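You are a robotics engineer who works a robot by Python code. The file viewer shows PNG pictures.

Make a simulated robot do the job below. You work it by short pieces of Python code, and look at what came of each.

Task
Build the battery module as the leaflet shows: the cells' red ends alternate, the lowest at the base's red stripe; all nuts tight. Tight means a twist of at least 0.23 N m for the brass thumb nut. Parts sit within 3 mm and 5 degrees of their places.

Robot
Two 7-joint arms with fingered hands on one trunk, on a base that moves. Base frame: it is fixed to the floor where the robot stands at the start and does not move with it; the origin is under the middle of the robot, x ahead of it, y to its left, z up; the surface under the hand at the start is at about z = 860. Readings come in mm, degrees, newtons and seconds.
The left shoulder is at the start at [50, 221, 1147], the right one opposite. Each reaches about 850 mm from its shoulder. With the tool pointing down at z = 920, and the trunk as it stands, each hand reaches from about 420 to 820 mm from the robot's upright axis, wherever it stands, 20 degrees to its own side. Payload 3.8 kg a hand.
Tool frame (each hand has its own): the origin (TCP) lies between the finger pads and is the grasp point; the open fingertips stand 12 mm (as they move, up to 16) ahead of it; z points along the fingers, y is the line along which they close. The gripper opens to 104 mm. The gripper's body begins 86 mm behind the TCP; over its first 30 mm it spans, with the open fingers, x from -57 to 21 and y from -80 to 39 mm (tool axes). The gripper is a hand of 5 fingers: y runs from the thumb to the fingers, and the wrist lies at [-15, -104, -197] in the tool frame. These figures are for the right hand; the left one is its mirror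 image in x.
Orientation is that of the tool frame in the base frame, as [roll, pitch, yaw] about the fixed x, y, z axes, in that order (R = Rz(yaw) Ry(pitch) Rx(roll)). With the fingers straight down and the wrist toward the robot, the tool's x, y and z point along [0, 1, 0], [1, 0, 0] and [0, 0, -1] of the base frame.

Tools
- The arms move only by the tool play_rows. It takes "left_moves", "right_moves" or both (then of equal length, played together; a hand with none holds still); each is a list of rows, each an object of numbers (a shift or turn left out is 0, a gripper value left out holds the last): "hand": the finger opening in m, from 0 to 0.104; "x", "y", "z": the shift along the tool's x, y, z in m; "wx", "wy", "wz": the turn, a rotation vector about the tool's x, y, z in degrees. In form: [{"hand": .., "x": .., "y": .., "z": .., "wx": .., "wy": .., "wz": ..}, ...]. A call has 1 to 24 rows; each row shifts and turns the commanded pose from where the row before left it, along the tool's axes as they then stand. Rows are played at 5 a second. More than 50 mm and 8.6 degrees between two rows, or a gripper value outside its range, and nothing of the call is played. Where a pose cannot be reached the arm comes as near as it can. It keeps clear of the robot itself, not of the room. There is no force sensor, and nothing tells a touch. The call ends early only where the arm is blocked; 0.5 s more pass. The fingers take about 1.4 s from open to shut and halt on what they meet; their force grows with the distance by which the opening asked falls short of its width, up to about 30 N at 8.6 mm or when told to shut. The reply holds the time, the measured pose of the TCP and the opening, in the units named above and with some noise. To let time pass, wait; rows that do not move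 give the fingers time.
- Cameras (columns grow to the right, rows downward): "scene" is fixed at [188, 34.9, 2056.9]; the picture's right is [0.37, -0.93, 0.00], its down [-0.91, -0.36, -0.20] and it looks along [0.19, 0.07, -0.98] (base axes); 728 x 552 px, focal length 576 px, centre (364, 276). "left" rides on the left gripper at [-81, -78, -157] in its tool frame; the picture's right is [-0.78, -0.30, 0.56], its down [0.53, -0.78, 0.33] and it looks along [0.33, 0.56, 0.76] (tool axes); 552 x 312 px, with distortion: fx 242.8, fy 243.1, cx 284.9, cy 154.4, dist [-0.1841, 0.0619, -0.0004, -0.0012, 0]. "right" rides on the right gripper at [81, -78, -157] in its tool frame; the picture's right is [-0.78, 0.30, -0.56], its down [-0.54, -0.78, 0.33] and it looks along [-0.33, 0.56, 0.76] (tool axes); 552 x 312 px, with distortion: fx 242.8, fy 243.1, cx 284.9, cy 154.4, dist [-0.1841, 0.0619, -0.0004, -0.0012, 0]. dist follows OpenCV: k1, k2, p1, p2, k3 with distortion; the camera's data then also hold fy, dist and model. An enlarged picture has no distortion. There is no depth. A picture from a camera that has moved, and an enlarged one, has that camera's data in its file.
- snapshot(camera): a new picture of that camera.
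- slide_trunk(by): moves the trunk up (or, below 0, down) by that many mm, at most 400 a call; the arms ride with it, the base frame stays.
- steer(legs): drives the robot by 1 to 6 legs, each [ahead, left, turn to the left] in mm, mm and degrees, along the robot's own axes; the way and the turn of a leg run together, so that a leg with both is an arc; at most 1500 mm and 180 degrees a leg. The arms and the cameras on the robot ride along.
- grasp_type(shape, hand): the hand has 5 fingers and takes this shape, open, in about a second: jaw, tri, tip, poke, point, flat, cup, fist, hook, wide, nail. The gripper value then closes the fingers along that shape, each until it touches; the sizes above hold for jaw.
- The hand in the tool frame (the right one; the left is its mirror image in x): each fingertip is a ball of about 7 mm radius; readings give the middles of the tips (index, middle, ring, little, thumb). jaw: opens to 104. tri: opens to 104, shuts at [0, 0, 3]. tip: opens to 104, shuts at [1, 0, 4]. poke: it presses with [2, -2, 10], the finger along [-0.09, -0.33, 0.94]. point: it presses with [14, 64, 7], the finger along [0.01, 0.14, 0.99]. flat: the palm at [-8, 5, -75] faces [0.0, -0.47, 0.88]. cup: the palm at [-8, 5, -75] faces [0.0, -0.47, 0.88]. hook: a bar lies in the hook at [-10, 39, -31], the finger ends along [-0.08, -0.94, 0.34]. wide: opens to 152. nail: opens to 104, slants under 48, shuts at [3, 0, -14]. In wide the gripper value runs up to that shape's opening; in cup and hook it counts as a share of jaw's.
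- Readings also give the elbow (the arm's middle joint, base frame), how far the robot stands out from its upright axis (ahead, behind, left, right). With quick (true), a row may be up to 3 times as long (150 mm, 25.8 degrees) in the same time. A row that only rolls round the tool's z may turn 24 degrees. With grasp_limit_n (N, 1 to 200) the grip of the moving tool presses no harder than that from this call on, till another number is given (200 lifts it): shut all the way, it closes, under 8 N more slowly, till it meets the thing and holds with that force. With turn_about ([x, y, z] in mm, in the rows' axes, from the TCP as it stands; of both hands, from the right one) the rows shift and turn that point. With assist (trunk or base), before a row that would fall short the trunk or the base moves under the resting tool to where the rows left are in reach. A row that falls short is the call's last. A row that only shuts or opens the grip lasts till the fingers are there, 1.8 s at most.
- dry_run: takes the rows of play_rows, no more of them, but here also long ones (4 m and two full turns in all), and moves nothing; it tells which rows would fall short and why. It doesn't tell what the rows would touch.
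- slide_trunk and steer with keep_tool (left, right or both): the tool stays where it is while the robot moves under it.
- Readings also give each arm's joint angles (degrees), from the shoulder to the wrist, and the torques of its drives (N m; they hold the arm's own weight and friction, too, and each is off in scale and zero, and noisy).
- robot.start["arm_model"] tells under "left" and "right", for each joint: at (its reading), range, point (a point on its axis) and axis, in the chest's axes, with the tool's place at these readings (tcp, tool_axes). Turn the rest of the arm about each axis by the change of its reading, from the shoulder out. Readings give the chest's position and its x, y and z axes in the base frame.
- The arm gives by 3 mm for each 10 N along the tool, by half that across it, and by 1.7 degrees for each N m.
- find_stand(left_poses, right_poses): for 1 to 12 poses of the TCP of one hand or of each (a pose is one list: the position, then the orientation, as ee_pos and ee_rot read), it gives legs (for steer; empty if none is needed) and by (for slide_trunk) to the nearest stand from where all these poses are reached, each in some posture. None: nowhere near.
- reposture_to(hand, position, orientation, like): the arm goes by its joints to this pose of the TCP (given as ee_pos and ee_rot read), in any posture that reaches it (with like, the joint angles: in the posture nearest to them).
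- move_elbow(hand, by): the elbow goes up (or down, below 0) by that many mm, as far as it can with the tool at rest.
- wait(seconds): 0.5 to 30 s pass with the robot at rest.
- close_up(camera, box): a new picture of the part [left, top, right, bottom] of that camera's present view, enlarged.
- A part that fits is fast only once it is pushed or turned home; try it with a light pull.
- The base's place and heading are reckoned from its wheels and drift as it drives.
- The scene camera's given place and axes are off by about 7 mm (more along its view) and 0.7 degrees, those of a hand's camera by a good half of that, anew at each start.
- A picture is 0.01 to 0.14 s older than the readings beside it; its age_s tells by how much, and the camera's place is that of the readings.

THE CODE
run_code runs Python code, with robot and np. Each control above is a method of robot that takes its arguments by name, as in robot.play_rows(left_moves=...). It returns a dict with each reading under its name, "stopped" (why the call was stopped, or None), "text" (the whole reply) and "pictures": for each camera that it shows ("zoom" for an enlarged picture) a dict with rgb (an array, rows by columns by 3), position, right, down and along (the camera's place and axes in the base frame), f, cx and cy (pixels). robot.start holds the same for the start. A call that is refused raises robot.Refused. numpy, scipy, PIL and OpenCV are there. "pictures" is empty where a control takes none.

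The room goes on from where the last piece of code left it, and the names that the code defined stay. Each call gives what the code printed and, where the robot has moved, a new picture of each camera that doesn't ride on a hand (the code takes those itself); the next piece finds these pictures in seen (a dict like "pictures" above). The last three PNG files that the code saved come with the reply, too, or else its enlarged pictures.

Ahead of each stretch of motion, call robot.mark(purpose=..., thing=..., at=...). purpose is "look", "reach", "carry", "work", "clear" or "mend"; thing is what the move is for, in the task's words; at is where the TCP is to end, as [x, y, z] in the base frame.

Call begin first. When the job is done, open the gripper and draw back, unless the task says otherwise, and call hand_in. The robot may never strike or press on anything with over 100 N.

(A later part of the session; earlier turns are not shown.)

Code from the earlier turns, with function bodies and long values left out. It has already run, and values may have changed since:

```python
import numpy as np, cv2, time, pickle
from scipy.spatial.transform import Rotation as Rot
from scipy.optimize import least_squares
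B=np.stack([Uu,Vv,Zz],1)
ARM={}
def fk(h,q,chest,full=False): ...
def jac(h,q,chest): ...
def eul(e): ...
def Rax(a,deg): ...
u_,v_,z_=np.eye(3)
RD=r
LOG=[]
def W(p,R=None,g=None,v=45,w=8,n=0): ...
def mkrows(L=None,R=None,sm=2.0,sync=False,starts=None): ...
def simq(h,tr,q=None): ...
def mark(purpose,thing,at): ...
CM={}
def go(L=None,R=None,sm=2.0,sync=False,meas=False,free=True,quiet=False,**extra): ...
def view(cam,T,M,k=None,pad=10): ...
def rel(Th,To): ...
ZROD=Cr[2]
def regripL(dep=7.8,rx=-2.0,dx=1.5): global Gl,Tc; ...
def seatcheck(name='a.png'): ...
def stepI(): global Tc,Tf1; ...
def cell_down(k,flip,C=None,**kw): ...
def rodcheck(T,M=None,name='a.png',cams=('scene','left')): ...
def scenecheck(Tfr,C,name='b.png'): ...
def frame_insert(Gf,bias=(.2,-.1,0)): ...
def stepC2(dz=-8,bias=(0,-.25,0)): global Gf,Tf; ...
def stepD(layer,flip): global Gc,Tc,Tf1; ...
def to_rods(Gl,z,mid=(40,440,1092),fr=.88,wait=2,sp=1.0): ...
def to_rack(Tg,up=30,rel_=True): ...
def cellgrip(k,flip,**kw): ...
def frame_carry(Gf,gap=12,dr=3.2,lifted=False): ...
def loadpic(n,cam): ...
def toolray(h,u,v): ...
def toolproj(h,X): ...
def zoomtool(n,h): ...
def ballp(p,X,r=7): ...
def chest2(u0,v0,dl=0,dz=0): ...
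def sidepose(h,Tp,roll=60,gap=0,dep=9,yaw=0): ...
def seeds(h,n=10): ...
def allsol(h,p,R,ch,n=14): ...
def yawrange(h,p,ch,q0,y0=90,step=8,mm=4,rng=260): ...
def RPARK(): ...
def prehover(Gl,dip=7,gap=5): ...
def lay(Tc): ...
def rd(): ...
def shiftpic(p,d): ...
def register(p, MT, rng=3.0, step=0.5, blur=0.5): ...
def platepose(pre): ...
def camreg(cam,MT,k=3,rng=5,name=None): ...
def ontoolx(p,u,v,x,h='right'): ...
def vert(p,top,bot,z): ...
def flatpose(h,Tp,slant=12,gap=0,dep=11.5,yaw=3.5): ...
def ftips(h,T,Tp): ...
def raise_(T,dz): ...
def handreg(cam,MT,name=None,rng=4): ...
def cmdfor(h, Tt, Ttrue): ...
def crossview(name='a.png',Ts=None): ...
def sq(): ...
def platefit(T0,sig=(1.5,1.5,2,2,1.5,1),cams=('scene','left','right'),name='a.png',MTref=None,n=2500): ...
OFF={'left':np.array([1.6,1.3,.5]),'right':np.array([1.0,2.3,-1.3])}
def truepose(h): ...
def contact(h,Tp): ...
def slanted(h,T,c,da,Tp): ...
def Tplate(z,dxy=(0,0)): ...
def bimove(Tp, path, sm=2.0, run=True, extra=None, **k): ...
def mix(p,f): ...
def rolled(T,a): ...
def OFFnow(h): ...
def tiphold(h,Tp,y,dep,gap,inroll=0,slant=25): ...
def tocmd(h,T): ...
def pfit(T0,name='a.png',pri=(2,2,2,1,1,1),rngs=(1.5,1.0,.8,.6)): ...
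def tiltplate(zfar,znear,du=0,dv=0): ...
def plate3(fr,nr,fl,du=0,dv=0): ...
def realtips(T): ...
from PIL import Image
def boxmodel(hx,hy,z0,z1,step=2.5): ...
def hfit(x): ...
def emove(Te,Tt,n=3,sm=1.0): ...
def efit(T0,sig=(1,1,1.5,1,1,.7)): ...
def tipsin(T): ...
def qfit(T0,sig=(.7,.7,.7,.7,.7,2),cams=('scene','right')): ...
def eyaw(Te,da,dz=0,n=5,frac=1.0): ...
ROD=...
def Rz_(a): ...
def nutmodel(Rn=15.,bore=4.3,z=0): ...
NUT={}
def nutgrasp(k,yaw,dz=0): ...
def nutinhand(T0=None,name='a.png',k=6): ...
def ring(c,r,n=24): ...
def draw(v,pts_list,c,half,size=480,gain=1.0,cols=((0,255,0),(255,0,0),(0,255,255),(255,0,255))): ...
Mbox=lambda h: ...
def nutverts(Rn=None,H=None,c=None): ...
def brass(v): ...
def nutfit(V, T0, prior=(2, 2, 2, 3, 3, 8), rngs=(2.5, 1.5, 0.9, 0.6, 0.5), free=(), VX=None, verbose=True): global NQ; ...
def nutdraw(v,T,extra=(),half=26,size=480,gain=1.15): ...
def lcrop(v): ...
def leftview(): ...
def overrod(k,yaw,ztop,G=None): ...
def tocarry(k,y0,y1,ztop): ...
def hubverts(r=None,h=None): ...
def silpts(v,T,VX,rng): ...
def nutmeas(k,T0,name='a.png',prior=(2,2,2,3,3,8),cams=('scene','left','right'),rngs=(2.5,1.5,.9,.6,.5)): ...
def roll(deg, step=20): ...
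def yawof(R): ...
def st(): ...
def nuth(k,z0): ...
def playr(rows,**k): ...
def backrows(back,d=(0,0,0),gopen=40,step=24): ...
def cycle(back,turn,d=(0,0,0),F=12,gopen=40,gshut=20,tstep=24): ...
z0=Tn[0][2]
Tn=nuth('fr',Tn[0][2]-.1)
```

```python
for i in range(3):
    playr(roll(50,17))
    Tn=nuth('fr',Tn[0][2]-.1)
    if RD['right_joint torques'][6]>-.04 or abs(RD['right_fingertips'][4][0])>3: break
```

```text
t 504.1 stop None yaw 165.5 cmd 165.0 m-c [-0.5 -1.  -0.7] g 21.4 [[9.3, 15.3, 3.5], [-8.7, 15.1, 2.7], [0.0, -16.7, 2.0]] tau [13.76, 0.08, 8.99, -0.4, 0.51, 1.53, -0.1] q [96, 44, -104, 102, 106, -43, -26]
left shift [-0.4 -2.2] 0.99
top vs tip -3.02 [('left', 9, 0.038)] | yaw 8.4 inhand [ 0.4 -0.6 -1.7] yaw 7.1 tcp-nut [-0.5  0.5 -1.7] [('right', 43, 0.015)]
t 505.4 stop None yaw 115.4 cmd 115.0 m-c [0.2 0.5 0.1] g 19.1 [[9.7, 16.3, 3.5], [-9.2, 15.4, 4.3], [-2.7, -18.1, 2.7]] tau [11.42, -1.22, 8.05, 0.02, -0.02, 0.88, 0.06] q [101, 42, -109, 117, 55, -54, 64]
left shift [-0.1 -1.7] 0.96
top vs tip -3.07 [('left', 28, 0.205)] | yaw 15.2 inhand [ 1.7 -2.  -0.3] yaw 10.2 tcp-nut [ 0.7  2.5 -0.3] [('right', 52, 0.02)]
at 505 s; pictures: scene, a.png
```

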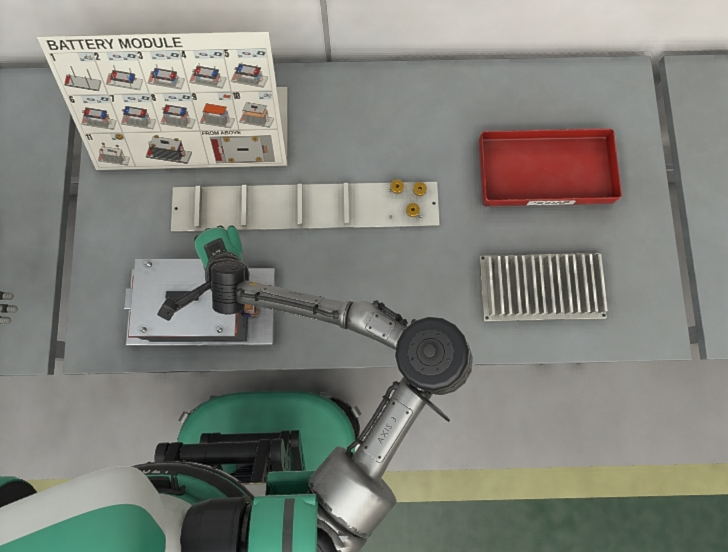

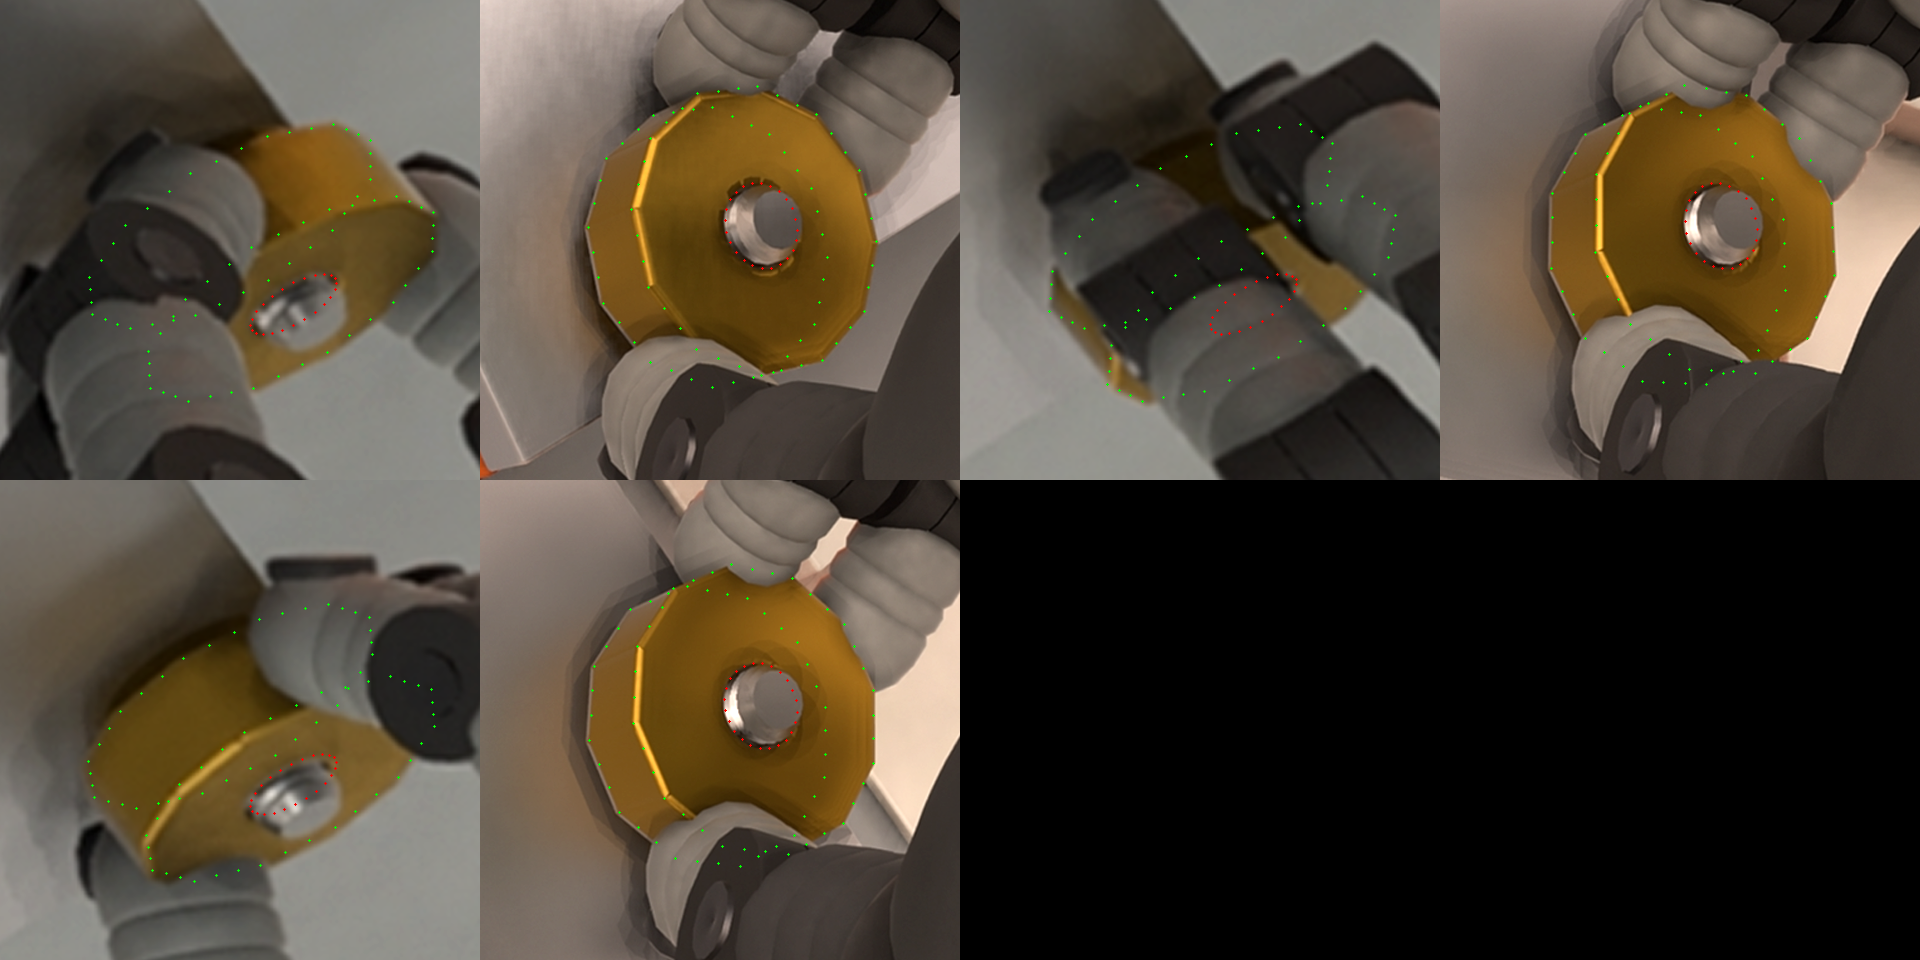

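```python
print(type(LOG),len(LOG),type(LOG[-1]), list(LOG[-1].keys())[:30] if isinstance(LOG[-1],dict) else LOG[-1])
print(ARM['right'].keys()); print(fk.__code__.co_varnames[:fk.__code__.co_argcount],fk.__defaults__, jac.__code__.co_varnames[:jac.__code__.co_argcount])
am=robot.start['arm_model']['right']; print(am)
```

```text
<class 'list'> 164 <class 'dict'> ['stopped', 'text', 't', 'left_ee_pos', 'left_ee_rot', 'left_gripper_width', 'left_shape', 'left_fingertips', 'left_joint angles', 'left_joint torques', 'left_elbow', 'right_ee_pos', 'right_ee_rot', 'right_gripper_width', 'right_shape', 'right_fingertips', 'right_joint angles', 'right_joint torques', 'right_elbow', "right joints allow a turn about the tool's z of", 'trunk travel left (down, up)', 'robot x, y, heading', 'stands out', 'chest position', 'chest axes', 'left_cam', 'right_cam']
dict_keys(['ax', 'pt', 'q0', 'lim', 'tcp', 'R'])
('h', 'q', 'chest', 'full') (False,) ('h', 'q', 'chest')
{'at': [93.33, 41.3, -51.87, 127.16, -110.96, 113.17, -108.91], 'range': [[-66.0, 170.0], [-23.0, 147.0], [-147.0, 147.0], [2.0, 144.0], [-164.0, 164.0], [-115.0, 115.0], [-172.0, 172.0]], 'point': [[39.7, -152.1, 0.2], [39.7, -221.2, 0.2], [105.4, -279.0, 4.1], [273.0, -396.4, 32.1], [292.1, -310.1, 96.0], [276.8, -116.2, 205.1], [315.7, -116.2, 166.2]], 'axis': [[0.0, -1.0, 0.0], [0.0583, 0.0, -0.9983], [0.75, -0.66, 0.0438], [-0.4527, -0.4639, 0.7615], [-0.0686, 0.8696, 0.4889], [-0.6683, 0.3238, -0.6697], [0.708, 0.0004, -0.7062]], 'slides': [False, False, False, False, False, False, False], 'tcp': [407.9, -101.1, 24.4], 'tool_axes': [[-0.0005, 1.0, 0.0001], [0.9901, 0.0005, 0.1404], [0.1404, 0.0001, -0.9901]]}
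at 505 s; pictures: none, as the robot has not moved
```

```python
def axes_pts(r):
    q=np.array(r['right_joint angles'],float); A=np.array(am['axis']); Pp=np.array(am['point']); Rr=np.eye(3); t=np.zeros(3); ax=[];pt=[]
    for i in range(7):
        a=Rr@A[i]/np.linalg.norm(A[i]); p=Rr@Pp[i]+t; ax.append(a); pt.append(p); Ri=Rot.from_rotvec(a*np.radians(q[i]-am['at'][i])).as_matrix(); Rr=Ri@Rr; t=Ri@(t-p)+p
    tcp=Rr@np.array(am['tcp'])+t; Rt=Rr@np.array(am['tool_axes']).T; C=np.array(r['chest axes']).T
    return np.array(ax)@C.T,(np.array(pt)-tcp)@C.T/1000,C@Rt     # axes, points from the TCP (m), tool axes; base frame
ax,pt,Rt=axes_pts(RD); print(np.round(Rt,2)); print('j7 axis in tool',(Rt.T@ax[6]).round(3),'point',(Rt.T@pt[6]).round(4))
def feats(r):
    ax,pt,Rt=axes_pts(r); g=np.array([0,0,9.81]); out=[]
    for i in(4,5,6):
        out.append(np.r_[ax[i]@np.cross(-pt[i],g),[ax[i]@np.cross(Rt[:,k],g) for k in range(3)],ax[i]@np.cross(pt[5]-pt[i],g),ax[i]@np.cross(pt[6]-pt[5],g) if i<6 else 0,1])
    return np.array(out)
D_=[r for r in LOG if 'right_joint torques' in r]
for r in D_[-75:]: print(r['t'],r['right_shape'],r['right_gripper_width'],round(yawof(B.T@eul(r['right_ee_rot']))),r['right_joint torques'][4:], np.round(r['right_joint angles'][4:]))
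```

```text
[[-0.75  0.66  0.  ]
 [ 0.66  0.75  0.  ]
 [-0.    0.   -1.  ]]
j7 axis in tool [0.  0.6 0.8] point [-0.02 -0.07 -0.15]
278.8 jaw 17.7 360 [-0.51, -0.38, -0.24] [  48. -109.  141.]
280.7 jaw 17.7 360 [-0.51, -0.39, -0.21] [  48. -109.  141.]
285.4 jaw 17.6 360 [-0.51, -0.42, -0.22] [  45. -106.  143.]
287.3 jaw 5.2 360 [-0.16, -0.66, -0.11] [  45. -106.  142.]
288.9 jaw 4.5 360 [-0.1, -0.77, -0.1] [  45. -106.  142.]
291.8 jaw 3.9 360 [-1.22, -0.14, 0.0] [  48. -111.  137.]
296.5 jaw 3.9 100 [-0.55, 1.42, -0.1] [ 62. -71.  58.]
299.3 jaw 3.9 100 [-0.29, 1.39, -0.05] [ 62. -71.  58.]
306.2 jaw 96.8 359 [0.35, 0.32, -0.21] [ 89. -88. 122.]
310.4 jaw 96.8 359 [0.35, 0.33, -0.23] [ 89. -88. 122.]
321.8 jaw 96.8 359 [0.34, 0.32, -0.2] [ 89. -88. 122.]
327.1 jaw 96.8 359 [0.37, 0.32, -0.22] [ 89. -88. 122.]
338.7 wide 150.2 359 [0.28, 0.27, -0.21] [ 89. -88. 122.]
347.8 wide 151.8 360 [0.36, 0.3, -0.23] [ 89. -88. 122.]
348.7 flat 96.2 360 [0.27, 0.23, -0.18] [ 89. -88. 122.]
349.6 flat 96.2 360 [0.29, 0.3, -0.24] [ 89. -88. 122.]
354.3 flat 96.2 3 [0.47, 0.17, -0.17] [ 93. -82. 102.]
356.5 flat 96.2 0 [0.15, 0.05, -0.25] [ 92. -79. 101.]
358.4 flat 0.0 1 [1.06, 0.49, -0.22] [ 91. -78. 102.]
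360.5 flat 96.3 1 [1.58, 0.53, -0.23] [ 91. -79. 104.]
362.8 flat 0.0 360 [1.67, 0.45, -0.24] [ 99. -82.  98.]
367.7 flat 0.0 18 [0.92, 1.45, -0.29] [100. -68. 143.]
370.4 flat 95.8 48 [0.72, 1.85, -0.24] [ 94. -60. 140.]
372.4 flat 95.8 59 [0.65, 1.75, -0.23] [ 90. -55. 139.]
374.9 flat 95.8 331 [0.62, 0.73, -0.2] [105. -73. 134.]
376.4 flat 95.8 333 [0.85, 1.0, -0.21] [104. -73. 135.]
378.2 flat 95.8 29 [0.7, 1.25, -0.34] [100. -68. 135.]
380.6 flat 95.8 30 [0.49, 0.74, -0.29] [100. -67. 134.]
385.6 flat 95.8 89 [-0.41, 0.72, -0.2] [ 48. -60.  43.]
386.5 tri 97.0 89 [-0.42, 0.6, -0.25] [ 48. -60.  43.]
401.4 tri 37.9 89 [-0.39, 0.64, -0.18] [ 45. -53.  45.]
402.9 tri 21.9 90 [-0.32, 0.58, -0.18] [ 45. -53.  45.]
404.2 tri 9.5 90 [-0.17, 0.62, -0.19] [ 45. -53.  45.]
405.7 tri 5.7 90 [-0.61, 1.35, -0.17] [ 47. -58.  44.]
409.0 tri 8.6 91 [-1.28, 0.16, -0.16] [  37. -104.   84.]
410.5 tri 6.5 93 [-1.43, 0.29, -0.13] [  35. -102.   84.]
412.0 tri 7.8 93 [-1.34, 0.14, -0.15] [  36. -103.   84.]
412.7 tri 7.9 93 [-1.33, 0.31, -0.11] [  36. -103.   84.]
413.4 tri 8.7 93 [-1.35, 0.31, -0.12] [  36. -103.   84.]
413.9 tri 9.7 93 [-1.38, 0.3, -0.14] [  36. -103.   84.]
414.4 tri 9.7 93 [-1.38, 0.26, -0.12] [  36. -103.   84.]
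414.9 tri 9.7 93 [-1.36, 0.26, -0.13] [  36. -103.   84.]
416.5 tri 9.6 89 [-1.53, 0.16, -0.1] [  30. -106.   89.]
417.2 tri 9.8 89 [-1.51, 0.08, -0.13] [  30. -106.   89.]
417.7 tri 10.3 89 [-1.53, 0.08, -0.15] [  30. -106.   89.]
418.2 tri 9.6 89 [-1.53, 0.08, -0.13] [  30. -106.   89.]
420.4 tri 9.5 83 [-1.41, -0.07, -0.11] [  30. -112.   92.]
421.0 tri 9.5 83 [-1.47, -0.06, -0.13] [  30. -112.   92.]
423.1 tri 9.4 88 [-1.46, 0.04, -0.17] [  31. -107.   89.]
423.6 tri 9.4 88 [-1.49, 0.05, -0.13] [  31. -107.   89.]
424.3 tri 8.8 88 [-1.5, 0.03, -0.13] [  31. -107.   89.]
425.7 tri 9.3 87 [-1.48, 0.02, -0.14] [  31. -108.   90.]
427.2 tri 9.4 87 [-1.46, 0.02, -0.1] [  29. -107.   90.]
429.2 tri 9.4 87 [-1.53, -0.11, -0.1] [  27. -106.   91.]
431.0 tri 41.5 87 [-0.73, 0.01, -0.19] [  27. -106.   91.]
434.6 tri 43.0 87 [-0.3, 0.67, -0.15] [ 56. -45.  33.]
435.7 tri 40.2 87 [-0.28, 0.86, -0.16] [ 56. -41.  34.]
436.6 tri 33.9 87 [-0.2, 0.78, -0.22] [ 56. -41.  34.]
437.9 tri 25.3 87 [-0.19, 0.73, -0.2] [ 56. -41.  34.]
439.2 tri 23.9 87 [-0.16, 0.86, -0.25] [ 56. -45.  35.]
443.7 tri 23.9 240 [0.75, -0.14, -0.2] [ 110. -104. -100.]
445.0 tri 21.8 240 [0.76, -0.08, -0.19] [ 110. -104. -100.]
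446.3 tri 21.1 240 [0.74, 0.01, -0.2] [ 109. -103. -101.]
447.6 tri 22.1 240 [0.85, -0.12, -0.21] [ 109. -103. -101.]
448.9 tri 23.0 240 [0.13, -0.05, -0.19] [ 109. -103. -101.]
452.1 tri 22.8 60 [-0.65, -0.05, -0.17] [  36. -109.  101.]
459.4 tri 21.8 45 [-0.53, -0.22, -0.22] [  42. -115.  116.]
466.7 tri 21.8 50 [-0.58, 0.09, -0.16] [  50. -107.  118.]
474.1 tri 22.9 50 [-0.49, -0.49, -0.23] [  55. -102.  122.]
481.5 tri 22.2 50 [-0.7, 0.1, -0.11] [ 64. -94. 126.]
489.3 tri 21.6 50 [-0.56, -0.61, -0.25] [ 65. -94. 126.]
496.9 tri 23.3 51 [-0.78, 0.13, -0.09] [ 63. -95. 126.]
502.8 tri 22.2 215 [1.26, 0.32, -0.18] [125. -78. -84.]
504.1 tri 21.4 166 [0.51, 1.53, -0.1] [106. -43. -26.]
505.4 tri 19.1 115 [-0.02, 0.88, 0.06] [ 55. -54.  64.]
at 505 s; pictures: none, as the robot has not moved
```

```python
def link_frames(r):
    q=np.array(r['right_joint angles'],float); A=np.array(am['axis']); Rr=np.eye(3); C=np.array(r['chest axes']).T; out=[]
    for i in range(7):
        a=Rr@A[i]/np.linalg.norm(A[i]); Rr=Rot.from_rotvec(a*np.radians(q[i]-am['at'][i])).as_matrix()@Rr; out.append(C@Rr)
    return out
def feats(r):
    ax,pt,Rt=axes_pts(r); Rl=link_frames(r); g=np.array([0,0,9.81]); F=np.zeros((7,21))
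    for i in range(7):
        for j in range(i,7): F[i,3*j:3*j+3]=[ax[i]@np.cross(Rl[j][:,k],g) for k in range(3)]
    return F
free=[r for r in D_ if (r['right_gripper_width']>35 and r['right_shape']!='flat') or 439<r['t']<444 or 348<r['t']<355 or r['t']==385.6]
print(len(free)); Fs=np.array([feats(r) for r in free]); Ts_=np.array([r['right_joint torques'] for r in free])
def fr(x): return np.r_[(((Fs@x[:21])*(1+x[21:28])+x[28:35]-Ts_)/[.6,.6,.5,.4,.08,.08,.03]).ravel(),x[:21]/2,x[21:28]/.05,x[28:35]/.5]
s=least_squares(fr,np.zeros(35),loss='soft_l1'); XT=s.x; res=(Fs@XT[:21])*(1+XT[21:28])+XT[28:35]-Ts_; SDT=res.std(0); print('sd',SDT.round(3),'scale',XT[21:28].round(2),'zero',XT[28:].round(2))
def wrench(r=None,verbose=True):
    r=r or RD; ax,pt,Rt=axes_pts(r); e=(np.array(r['right_joint torques'])-XT[28:35])/(1+XT[21:28])-feats(r)@XT[:21]; c=Rt@[0,0,.004]
    J=np.array([np.r_[Rt.T@np.cross(ax[i],c-pt[i]),Rt.T@ax[i]] for i in range(7)]); P0=np.diag(np.array([6,6,6,.06,.06,1.])**2); Rn=np.diag(np.maximum(SDT*1.2,.025)**2)
    K=P0@J.T@np.linalg.inv(J@P0@J.T+Rn); w=K@e; Pp=P0-K@J@P0
    if verbose: print(r['t'],'F',w[:3].round(1),'T',w[3:].round(2),'twist %.2f +- %.2f'%(w[5],np.sqrt(Pp[5,5])),'e',e.round(2))
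    return w
for r in D_[-16:]: wrench(r)
```

```text
20
sd [0.27 0.27 0.11 0.14 0.04 0.05 0.03] scale [-0.01  0.01 -0.01  0.   -0.    0.01 -0.  ] zero [ 0.    0.64 -0.02 -0.6   0.12  0.11 -0.21]
439.2 F [-0.1  0.3 -0.3] T [ 0.04  0.06 -0.09] twist -0.09 +- 0.05 e [ 0.57 -0.21  0.18 -0.31  0.11  0.11 -0.05]
443.7 F [ 0.  -0.3 -1. ] T [ 0.01  0.01 -0.02] twist -0.02 +- 0.05 e [ 0.46 -0.04  0.31  0.04  0.   -0.05 -0.  ]
445.0 F [-0.2  0.1 -0.3] T [ 0.02  0.01 -0.  ] twist -0.00 +- 0.05 e [ 0.09 -0.27  0.12  0.12  0.01  0.01  0.01]
446.3 F [-0.6  0.  -0.1] T [0.02 0.02 0.  ] twist 0.00 +- 0.05 e [-0.12 -0.54  0.22  0.07 -0.01  0.1  -0.  ]
447.6 F [ 0.1  0.2 -0.5] T [-0.01 -0.01 -0.01] twist -0.01 +- 0.05 e [ 0.06  0.11  0.14  0.11  0.1  -0.03 -0.01]
448.9 F [ 0.7 -0.8  3.9] T [ 0.04 -0.01  0.03] twist 0.03 +- 0.05 e [-1.91  1.13 -1.14 -0.23 -0.62  0.05  0.01]
452.1 F [0.4 0.5 1.1] T [-0.01 -0.01  0.03] twist 0.03 +- 0.05 e [-0.06 -0.11 -0.33 -0.34 -0.    0.02  0.03]
459.4 F [ 0.2 -0.9 -1.6] T [ 0.04 -0.03 -0.01] twist -0.01 +- 0.05 e [ 0.11 -0.76  0.68  0.19  0.04  0.06 -0.02]
466.7 F [ 1.7 -0.3  0.9] T [ 0.02 -0.04  0.02] twist 0.02 +- 0.05 e [ 0.12 -0.99  0.04 -0.24  0.02  0.39  0.04]
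474.1 F [-0.5 -0.6 -2. ] T [ 0.06 -0.06  0.04] twist 0.04 +- 0.05 e [ 0.76 -0.48  0.64 -0.24  0.1  -0.15 -0.03]
481.5 F [ 2.5 -0.4  0.7] T [ 0.02 -0.04  0.05] twist 0.05 +- 0.05 e [-0.17 -1.    0.55 -0.42 -0.12  0.5   0.09]
489.3 F [-0.5 -0.2 -1.8] T [ 0.02 -0.05 -0.  ] twist -0.00 +- 0.05 e [ 0.1  -0.3   0.56 -0.29  0.01 -0.2  -0.05]
496.9 F [ 2.9 -0.3  0.5] T [ 0.03 -0.04  0.06] twist 0.06 +- 0.05 e [-0.09 -0.96  0.72 -0.53 -0.2   0.52  0.11]
502.8 F [-0.6  1.7 -1.7] T [ 0.02 -0.   -0.  ] twist -0.00 +- 0.05 e [ 0.8  -0.91  0.92  0.65  0.48  0.18  0.02]
504.1 F [-0.1  2.8 -0.7] T [-0.04 -0.01  0.09] twist 0.09 +- 0.05 e [ 1.11 -0.37  0.86  0.33  0.24  0.72  0.1 ]
505.4 F [ 3.  -0.4  0. ] T [0.03 0.   0.2 ] twist 0.20 +- 0.05 e [-0.39 -1.55  0.34  0.85  0.48  0.43  0.26]
at 505 s; pictures: none, as the robot has not moved
```

```python
def slowturn(deg,d=(0,0,0),**k):
    n=int(np.ceil(abs(deg)/8.5)); R=CM['right'][1]; rows=[]
    for i in range(n):
        dt=R.T@np.array(d,float)/1000/n; rows.append({'wz':deg/n,'x':dt[0],'y':dt[1],'z':dt[2]}); R=R@Rax(z_,deg/n)
    playr(rows,**k); return wrench()
IMS=[]
slowturn(32,(-.4,-1.5,-.6)); Tn=nuth('fr',Tn[0][2]-.1)
```

```text
t 506.7 stop None yaw 83.6 cmd 83.0 m-c [-1.4 -0.1  1.4] g 20.0 [[8.9, 14.5, 3.5], [-8.5, 18.8, 3.8], [-0.9, -18.5, 3.2]] tau [11.47, 1.39, 6.49, -1.34, -0.14, -0.78, -0.23] q [98, 33, -106, 116, 51, -78, 98]
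506.7 F [-3.2 -1.4  0. ] T [ 0.09 -0.02  0.18] twist 0.18 +- 0.05 e [-0.7   0.77 -0.91 -0.54  0.55 -0.76 -0.03]
left shift [-0.5 -1.9] 0.93
top vs tip -2.80 [('left', 28, 0.145)] | yaw 11.5 inhand [-2.7  0.6 -0.2] yaw 12.1 tcp-nut [-2.7 -0.3 -0.2] [('right', 50, 0.015)]
at 507 s; pictures: scene, a.png
```

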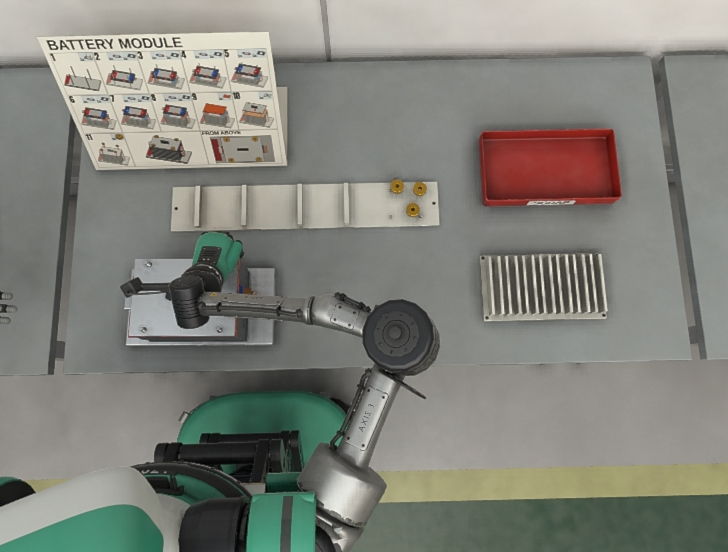

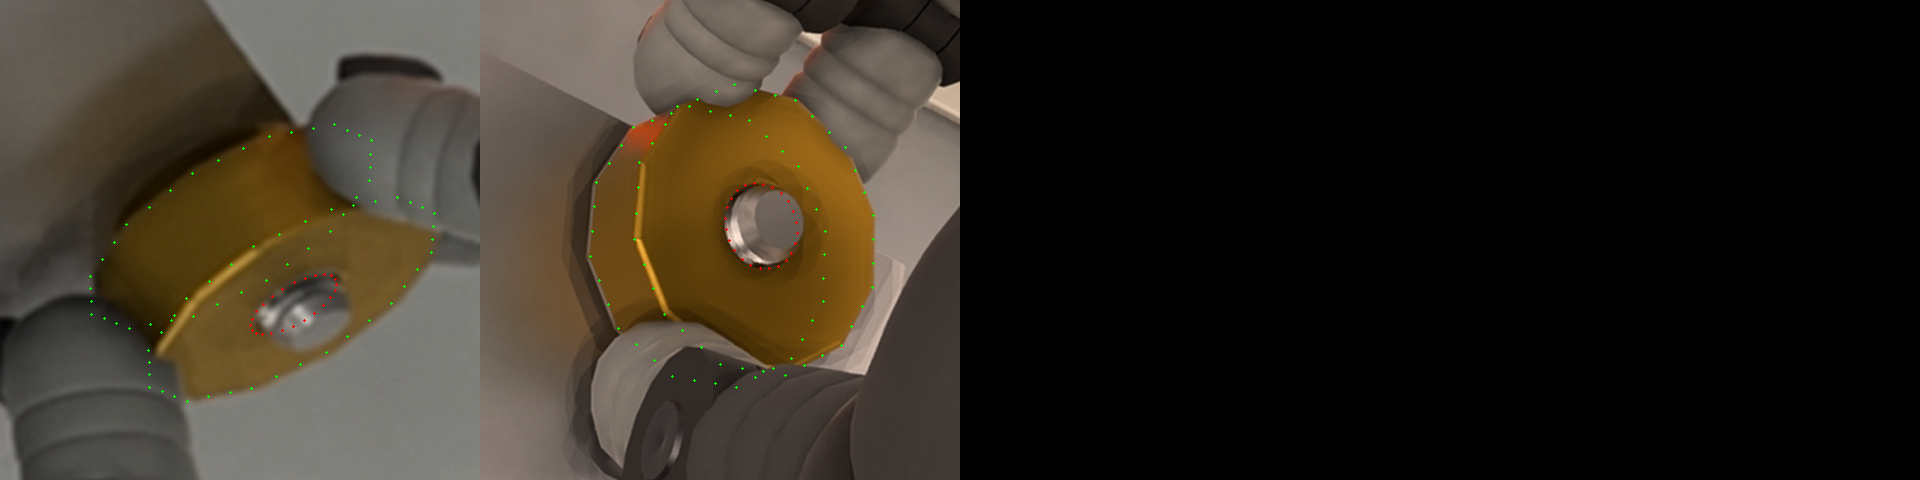

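```python
slowturn(15,(1.2,.3,-.3)); Tn=nuth('fr',Tn[0][2]-.1)
vr=view('right',(Tn[0]-[0,0,3],np.eye(3)),Mbox(17),k=6); im=draw(shiftpic(vr,OFF['right']),[],Tn[0],19,900).astype(np.float32); hp=im-cv2.GaussianBlur(im,(0,0),25); Image.fromarray(np.hstack([np.clip(im*1.6,0,255),np.clip(128+hp*12,0,255)]).astype(np.uint8)).save('b.png')
```

```text
t 507.6 stop None yaw 68.4 cmd 68.0 m-c [-0.7  0.3  1.9] g 20.5 [[8.5, 15.7, 3.9], [-9.2, 17.2, 4.5], [-0.9, -19.3, 2.5]] tau [11.47, 1.4, 6.48, -0.29, -0.21, -0.45, -0.17] q [96, 28, -104, 112, 53, -89, 110]
507.6 F [-1.6 -1.3  1. ] T [-0.    0.02  0.12] twist 0.12 +- 0.05 e [-1.    0.71 -0.81  0.47  0.46 -0.26  0.03]
left shift [-0.8 -1.8] 0.96
top vs tip -3.22 [('left', 29, 0.121)] | yaw 29.7 inhand [-0.6 -0.2 -0.7] yaw 8.6 tcp-nut [-0.4  0.4 -0.7] [('right', 53, 0.016)]
at 508 s; pictures: scene, a.png, b.png
```

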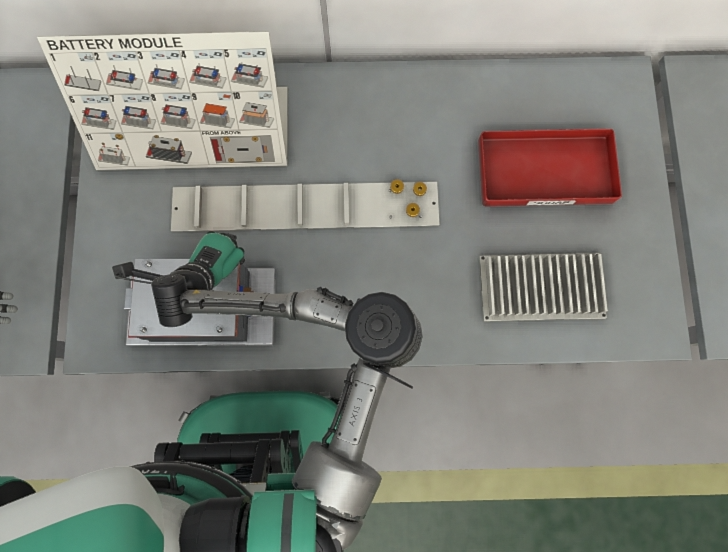

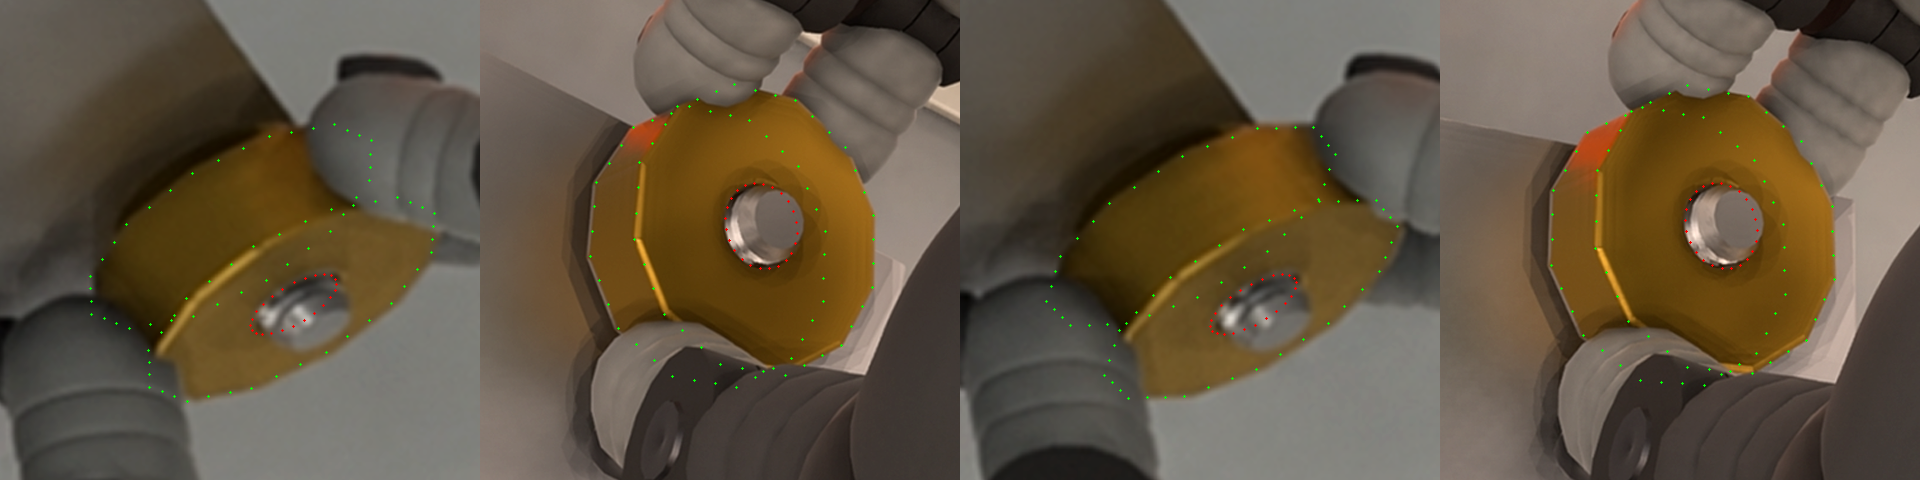

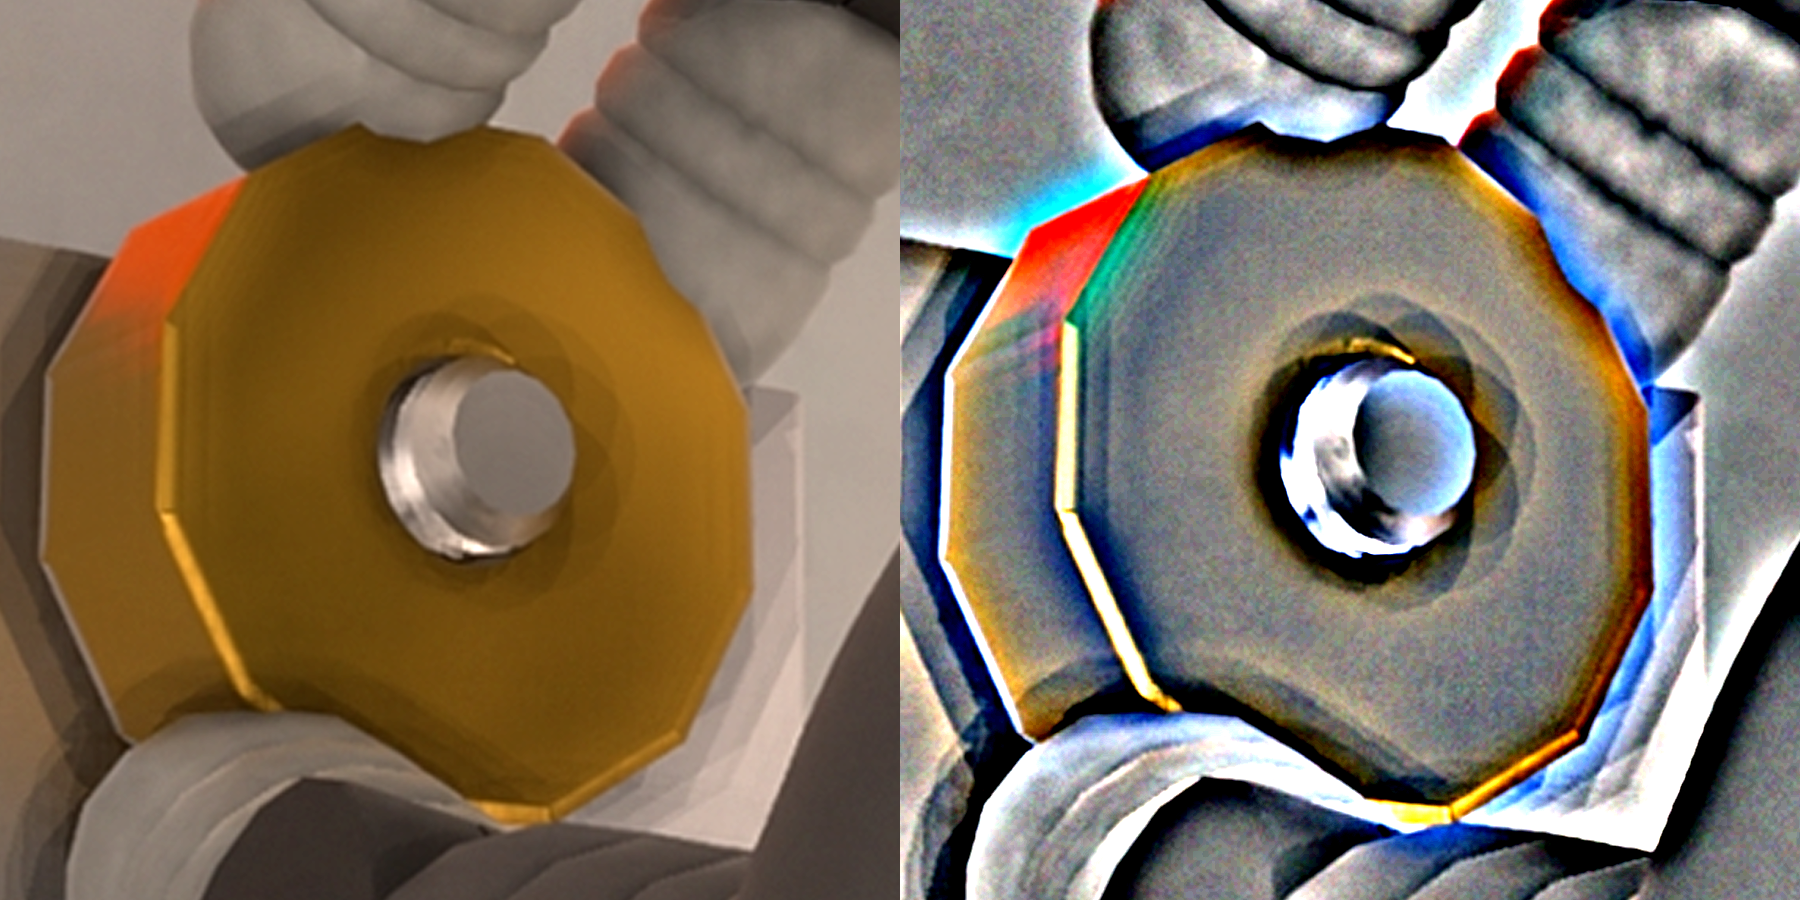

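```python
IMS=[]
playr(backrows(182,(-.7,.6,.9))+[{'hand':.016}]+roll(40,14),grasp_limit_n=25); w=wrench(); Tn=nuth('fr',Tn[0][2]-.1)
for i in range(3):
    if w[5]>.36: break
    playr(roll(40,14)); w=wrench(); Tn=nuth('fr',Tn[0][2]-.1)
```

```text
t 513.3 stop None yaw 210.8 cmd 210.0 m-c [ 0.3 -0.9  0.5] g 21.4 [[9.9, 16.3, 3.5], [-7.5, 16.7, 3.3], [-4.6, -17.7, 1.5]] tau [14.34, -0.06, 8.14, 0.43, 1.26, 0.7, 0.03] q [88, 31, -93, 78, 124, -75, -80]
513.3 F [-0.7  2.8 -0.1] T [ 0.02 -0.02  0.29] twist 0.29 +- 0.05 e [-0.04 -0.76  0.49  0.74  0.49  0.49  0.23]
left shift [-0.3 -2.3] 0.99
top vs tip -2.85 [('left', 18, 0.118)] | yaw 9.8 inhand [ 0.7 -0.2  0.4] yaw 21.0 tcp-nut [-0.5  0.5  0.4] [('right', 43, 0.012)]
t 514.5 stop None yaw 170.7 cmd 170.0 m-c [-0.4 -2.7  0.6] g 21.5 [[8.1, 13.8, 3.0], [-8.9, 17.9, 2.5], [5.5, -18.3, 3.3]] tau [13.94, 0.8, 8.79, -1.54, 0.15, 1.92, 0.07] q [94, 43, -101, 100, 110, -47, -34]
514.5 F [-3.1  3.6  1.1] T [-0.02 -0.03  0.46] twist 0.46 +- 0.05 e [ 1.16  0.22  0.64 -0.97 -0.2   1.16  0.27]
left shift [-0.2 -2.1] 0.99
top vs tip -3.27 [('left', 1, 0.002)] | yaw 8.9 inhand [-1.9 -0.4  0.1] yaw 11.8 tcp-nut [-0.7 -1.8  0.2] [('right', 37, 0.011)]
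at 515 s; pictures: scene, a.png
```

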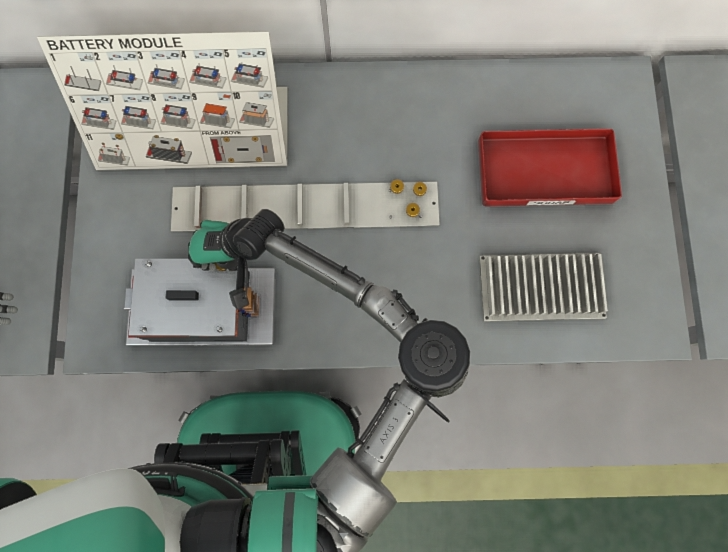

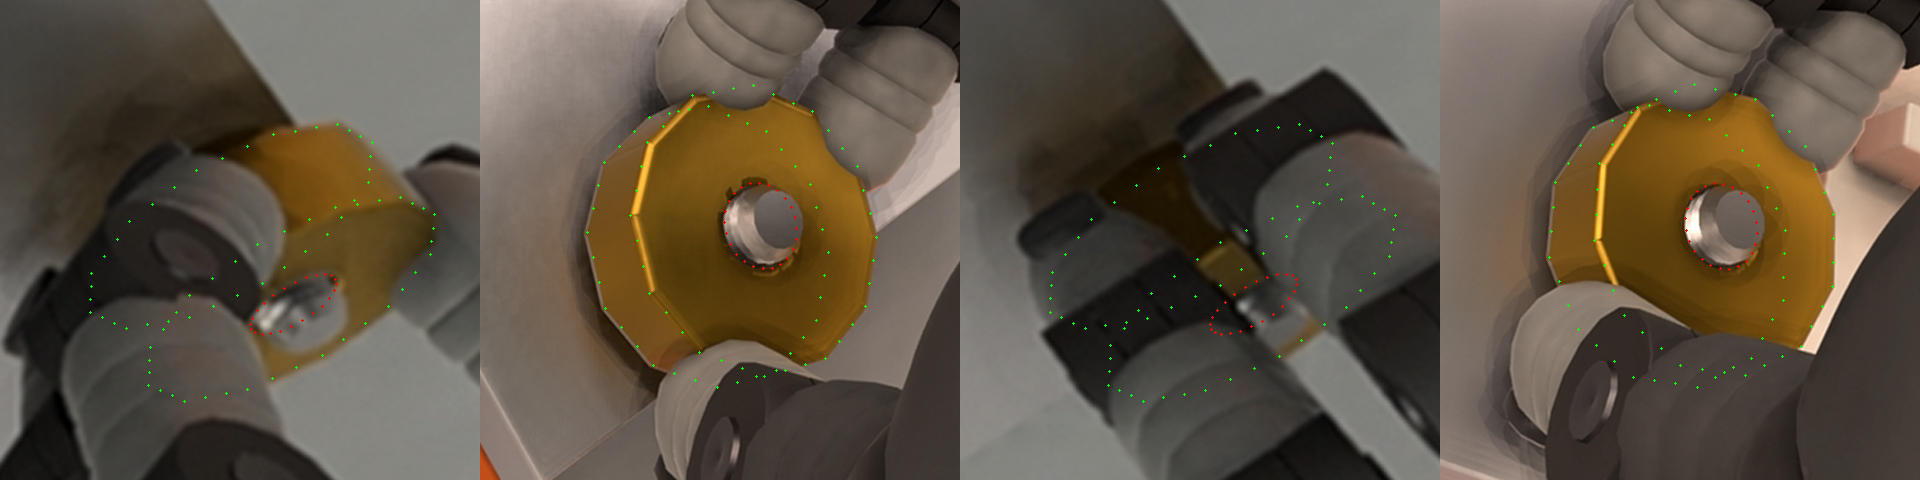

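```python
ZN=877.3
def tonut(k,yaw):
    p,R=CM['right']; y0=yawof(R); Tg=(np.r_[NUT[k][0][:2],ZN+22],Rz_(yaw)); Y=lambda s:Rz_(y0+s*(yaw-y0)); kw=dict(v=48,w=8.45); pf=Tg[0]-[.5,2.,-.6]
    WRr=[W(p+[0,0,22],Y(.04),g=44,n=2),W(p+(pf-p)*[.08,.08,0]+[0,0,44],Y(.16),**kw),W(np.r_[(p+(pf-p)*.5)[:2],1040.],Y(.62),**kw),W(pf+[-25,-10,42],Y(.95),**kw),W(pf,Tg[1],n=2,w=8.45)]
    kw,trs=mkrows(None,WRr,starts=CM,sm=1.5); Q,E=simq('right',trs['right'][1]); print(len(Q),Q[-1].round(0),E.max().round(1),max(abs(r['wz']) for r in kw['right_moves']),[p_.round(0).astype(int).tolist() for p_,_,_ in trs['right'][1][:9]])
    r=robot.dry_run(**kw); assert 'every row' in r['text'],r['text']
    return WRr,Tg
def nutrel(c,yaw0,name='a.png'):
    vr=shiftpic(view('right',(c-[0,0,6],np.eye(3)),Mbox(22),k=6),OFF['right'])
    T,_=nutfit([vr],(c,Rax(z_,yaw0)),prior=(3,3,3,.3,.3,5),rngs=(3,2,1.2,.8,.5)); G=rel(truepose('right'),T); print('in hand',G[0].round(2)); Image.fromarray(nutdraw(vr,T,size=600)).save(name); return T,G
mark('clear','brass thumb nut',CM['right'][0]+[0,0,22])
playr([{'hand':.042}]); wrench()
Tn=nuth('fr',ZROD-3.3)
WRr,Tg=tonut('n4',83)
mark('reach','brass thumb nut',Tg[0])
go(None,WRr,sm=1.5,free=False); st()
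Tn4,G=nutrel(np.r_[NUT['n4'][0][:2],ZN],-7,'b.png')
def onrod(k,z0=ZROD-3.3,name='c.png'):
    vs=view('scene',(np.r_[ROD[k],z0-5],np.eye(3)),Mbox(22),k=6); vl=leftview(); bs=None
    for a in(0,10,20):
        T,_=nutfit([vs,vl],(np.r_[ROD[k],z0],Rax(z_,a)),prior=(.3,.3,2,.2,.2,10),rngs=(1.5,1,.7,.5),verbose=False); sc=sum(q[2] or 9 for q in NQ)
        if bs is None or sc<bs[0]: bs=(sc,T,list(NQ))
    T=bs[1]; print(k,'off',(T[0]-np.r_[ROD[k],ZROD]).round(2),'yaw %.1f'%(np.degrees(np.arctan2(T[1][1,0],T[1][0,0]))%30),bs[2])
    im=np.hstack([nutdraw(v,T,size=600) for v in(vs,vl)])
    if name: Image.fromarray(im).save(name)
    return T,im
FIN={}; FIN['fr'],_=onrod('fr')
```

```text
t 516.0 stop None yaw 170.4 cmd 170.0 m-c [-1.1 -0.7  0.1] g 42.3 [[9.0, 28.5, 3.5], [-9.4, 28.5, 2.8], [-0.3, -28.6, 3.4]] tau [12.74, 0.43, 8.13, -0.57, 0.32, 0.76, -0.2] q [94, 43, -102, 99, 109, -47, -33]
516.0 F [-0.1  0.2  0.2] T [ 0.01 -0.   -0.  ] twist -0.00 +- 0.05 e [-0.07 -0.14 -0.03  0.02 -0.02  0.01 -0.  ]
left shift [-0.5 -1.4] 0.99
top vs tip -3.25 [('left', 8, 0.079)] | yaw 9.3 inhand [ 0.3 -0.6 -0. ] yaw 11.1 tcp-nut [-0.5  0.4  0. ] [('right', 66, 0.02)]
16 [  90.   58. -117.   72.   75.  -29.   36.] 0.0 8.235626 [[-219, 439, 1011], [-219, 439, 1021], [-211, 442, 1034], [-189, 450, 1047], [-158, 461, 1049], [-126, 473, 1047], [-93, 484, 1045], [-60, 496, 1042], [-26, 508, 1035]]
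right rows 16 t 519.7 at [158.4 576.  900.2] err [-0.65  1.04  0.26] [-0.26  0.08  0.17] m-c [-0.6  1.   0.3] g 42.7 q [89, 58, -115, 71, 75, -30, 35]
t 519.7 stop None yaw 83.2 cmd 83.0 m-c [-0.6  1.   0.3] g 42.7 [[9.2, 28.5, 4.0], [-9.2, 29.0, 4.6], [0.6, -29.9, 3.2]] tau [12.75, 0.95, 7.05, -1.82, -0.2, 0.7, -0.21] q [89, 58, -115, 71, 75, -30, 35]
nutfit p [159.61 577.07 876.85] rpy [ 0.03  0.   -7.11] [('right', 63, 0.015)] []
in hand [-0.36 -1.12 22.02]
left shift [-0.4 -1.4] 1.0
fr off [ 0.11  0.03 -3.07] yaw 9.6 [('scene', 65, 0.044), ('left', 38, 0.075)]
at 520 s; pictures: scene, a.png, b.png, c.png
```

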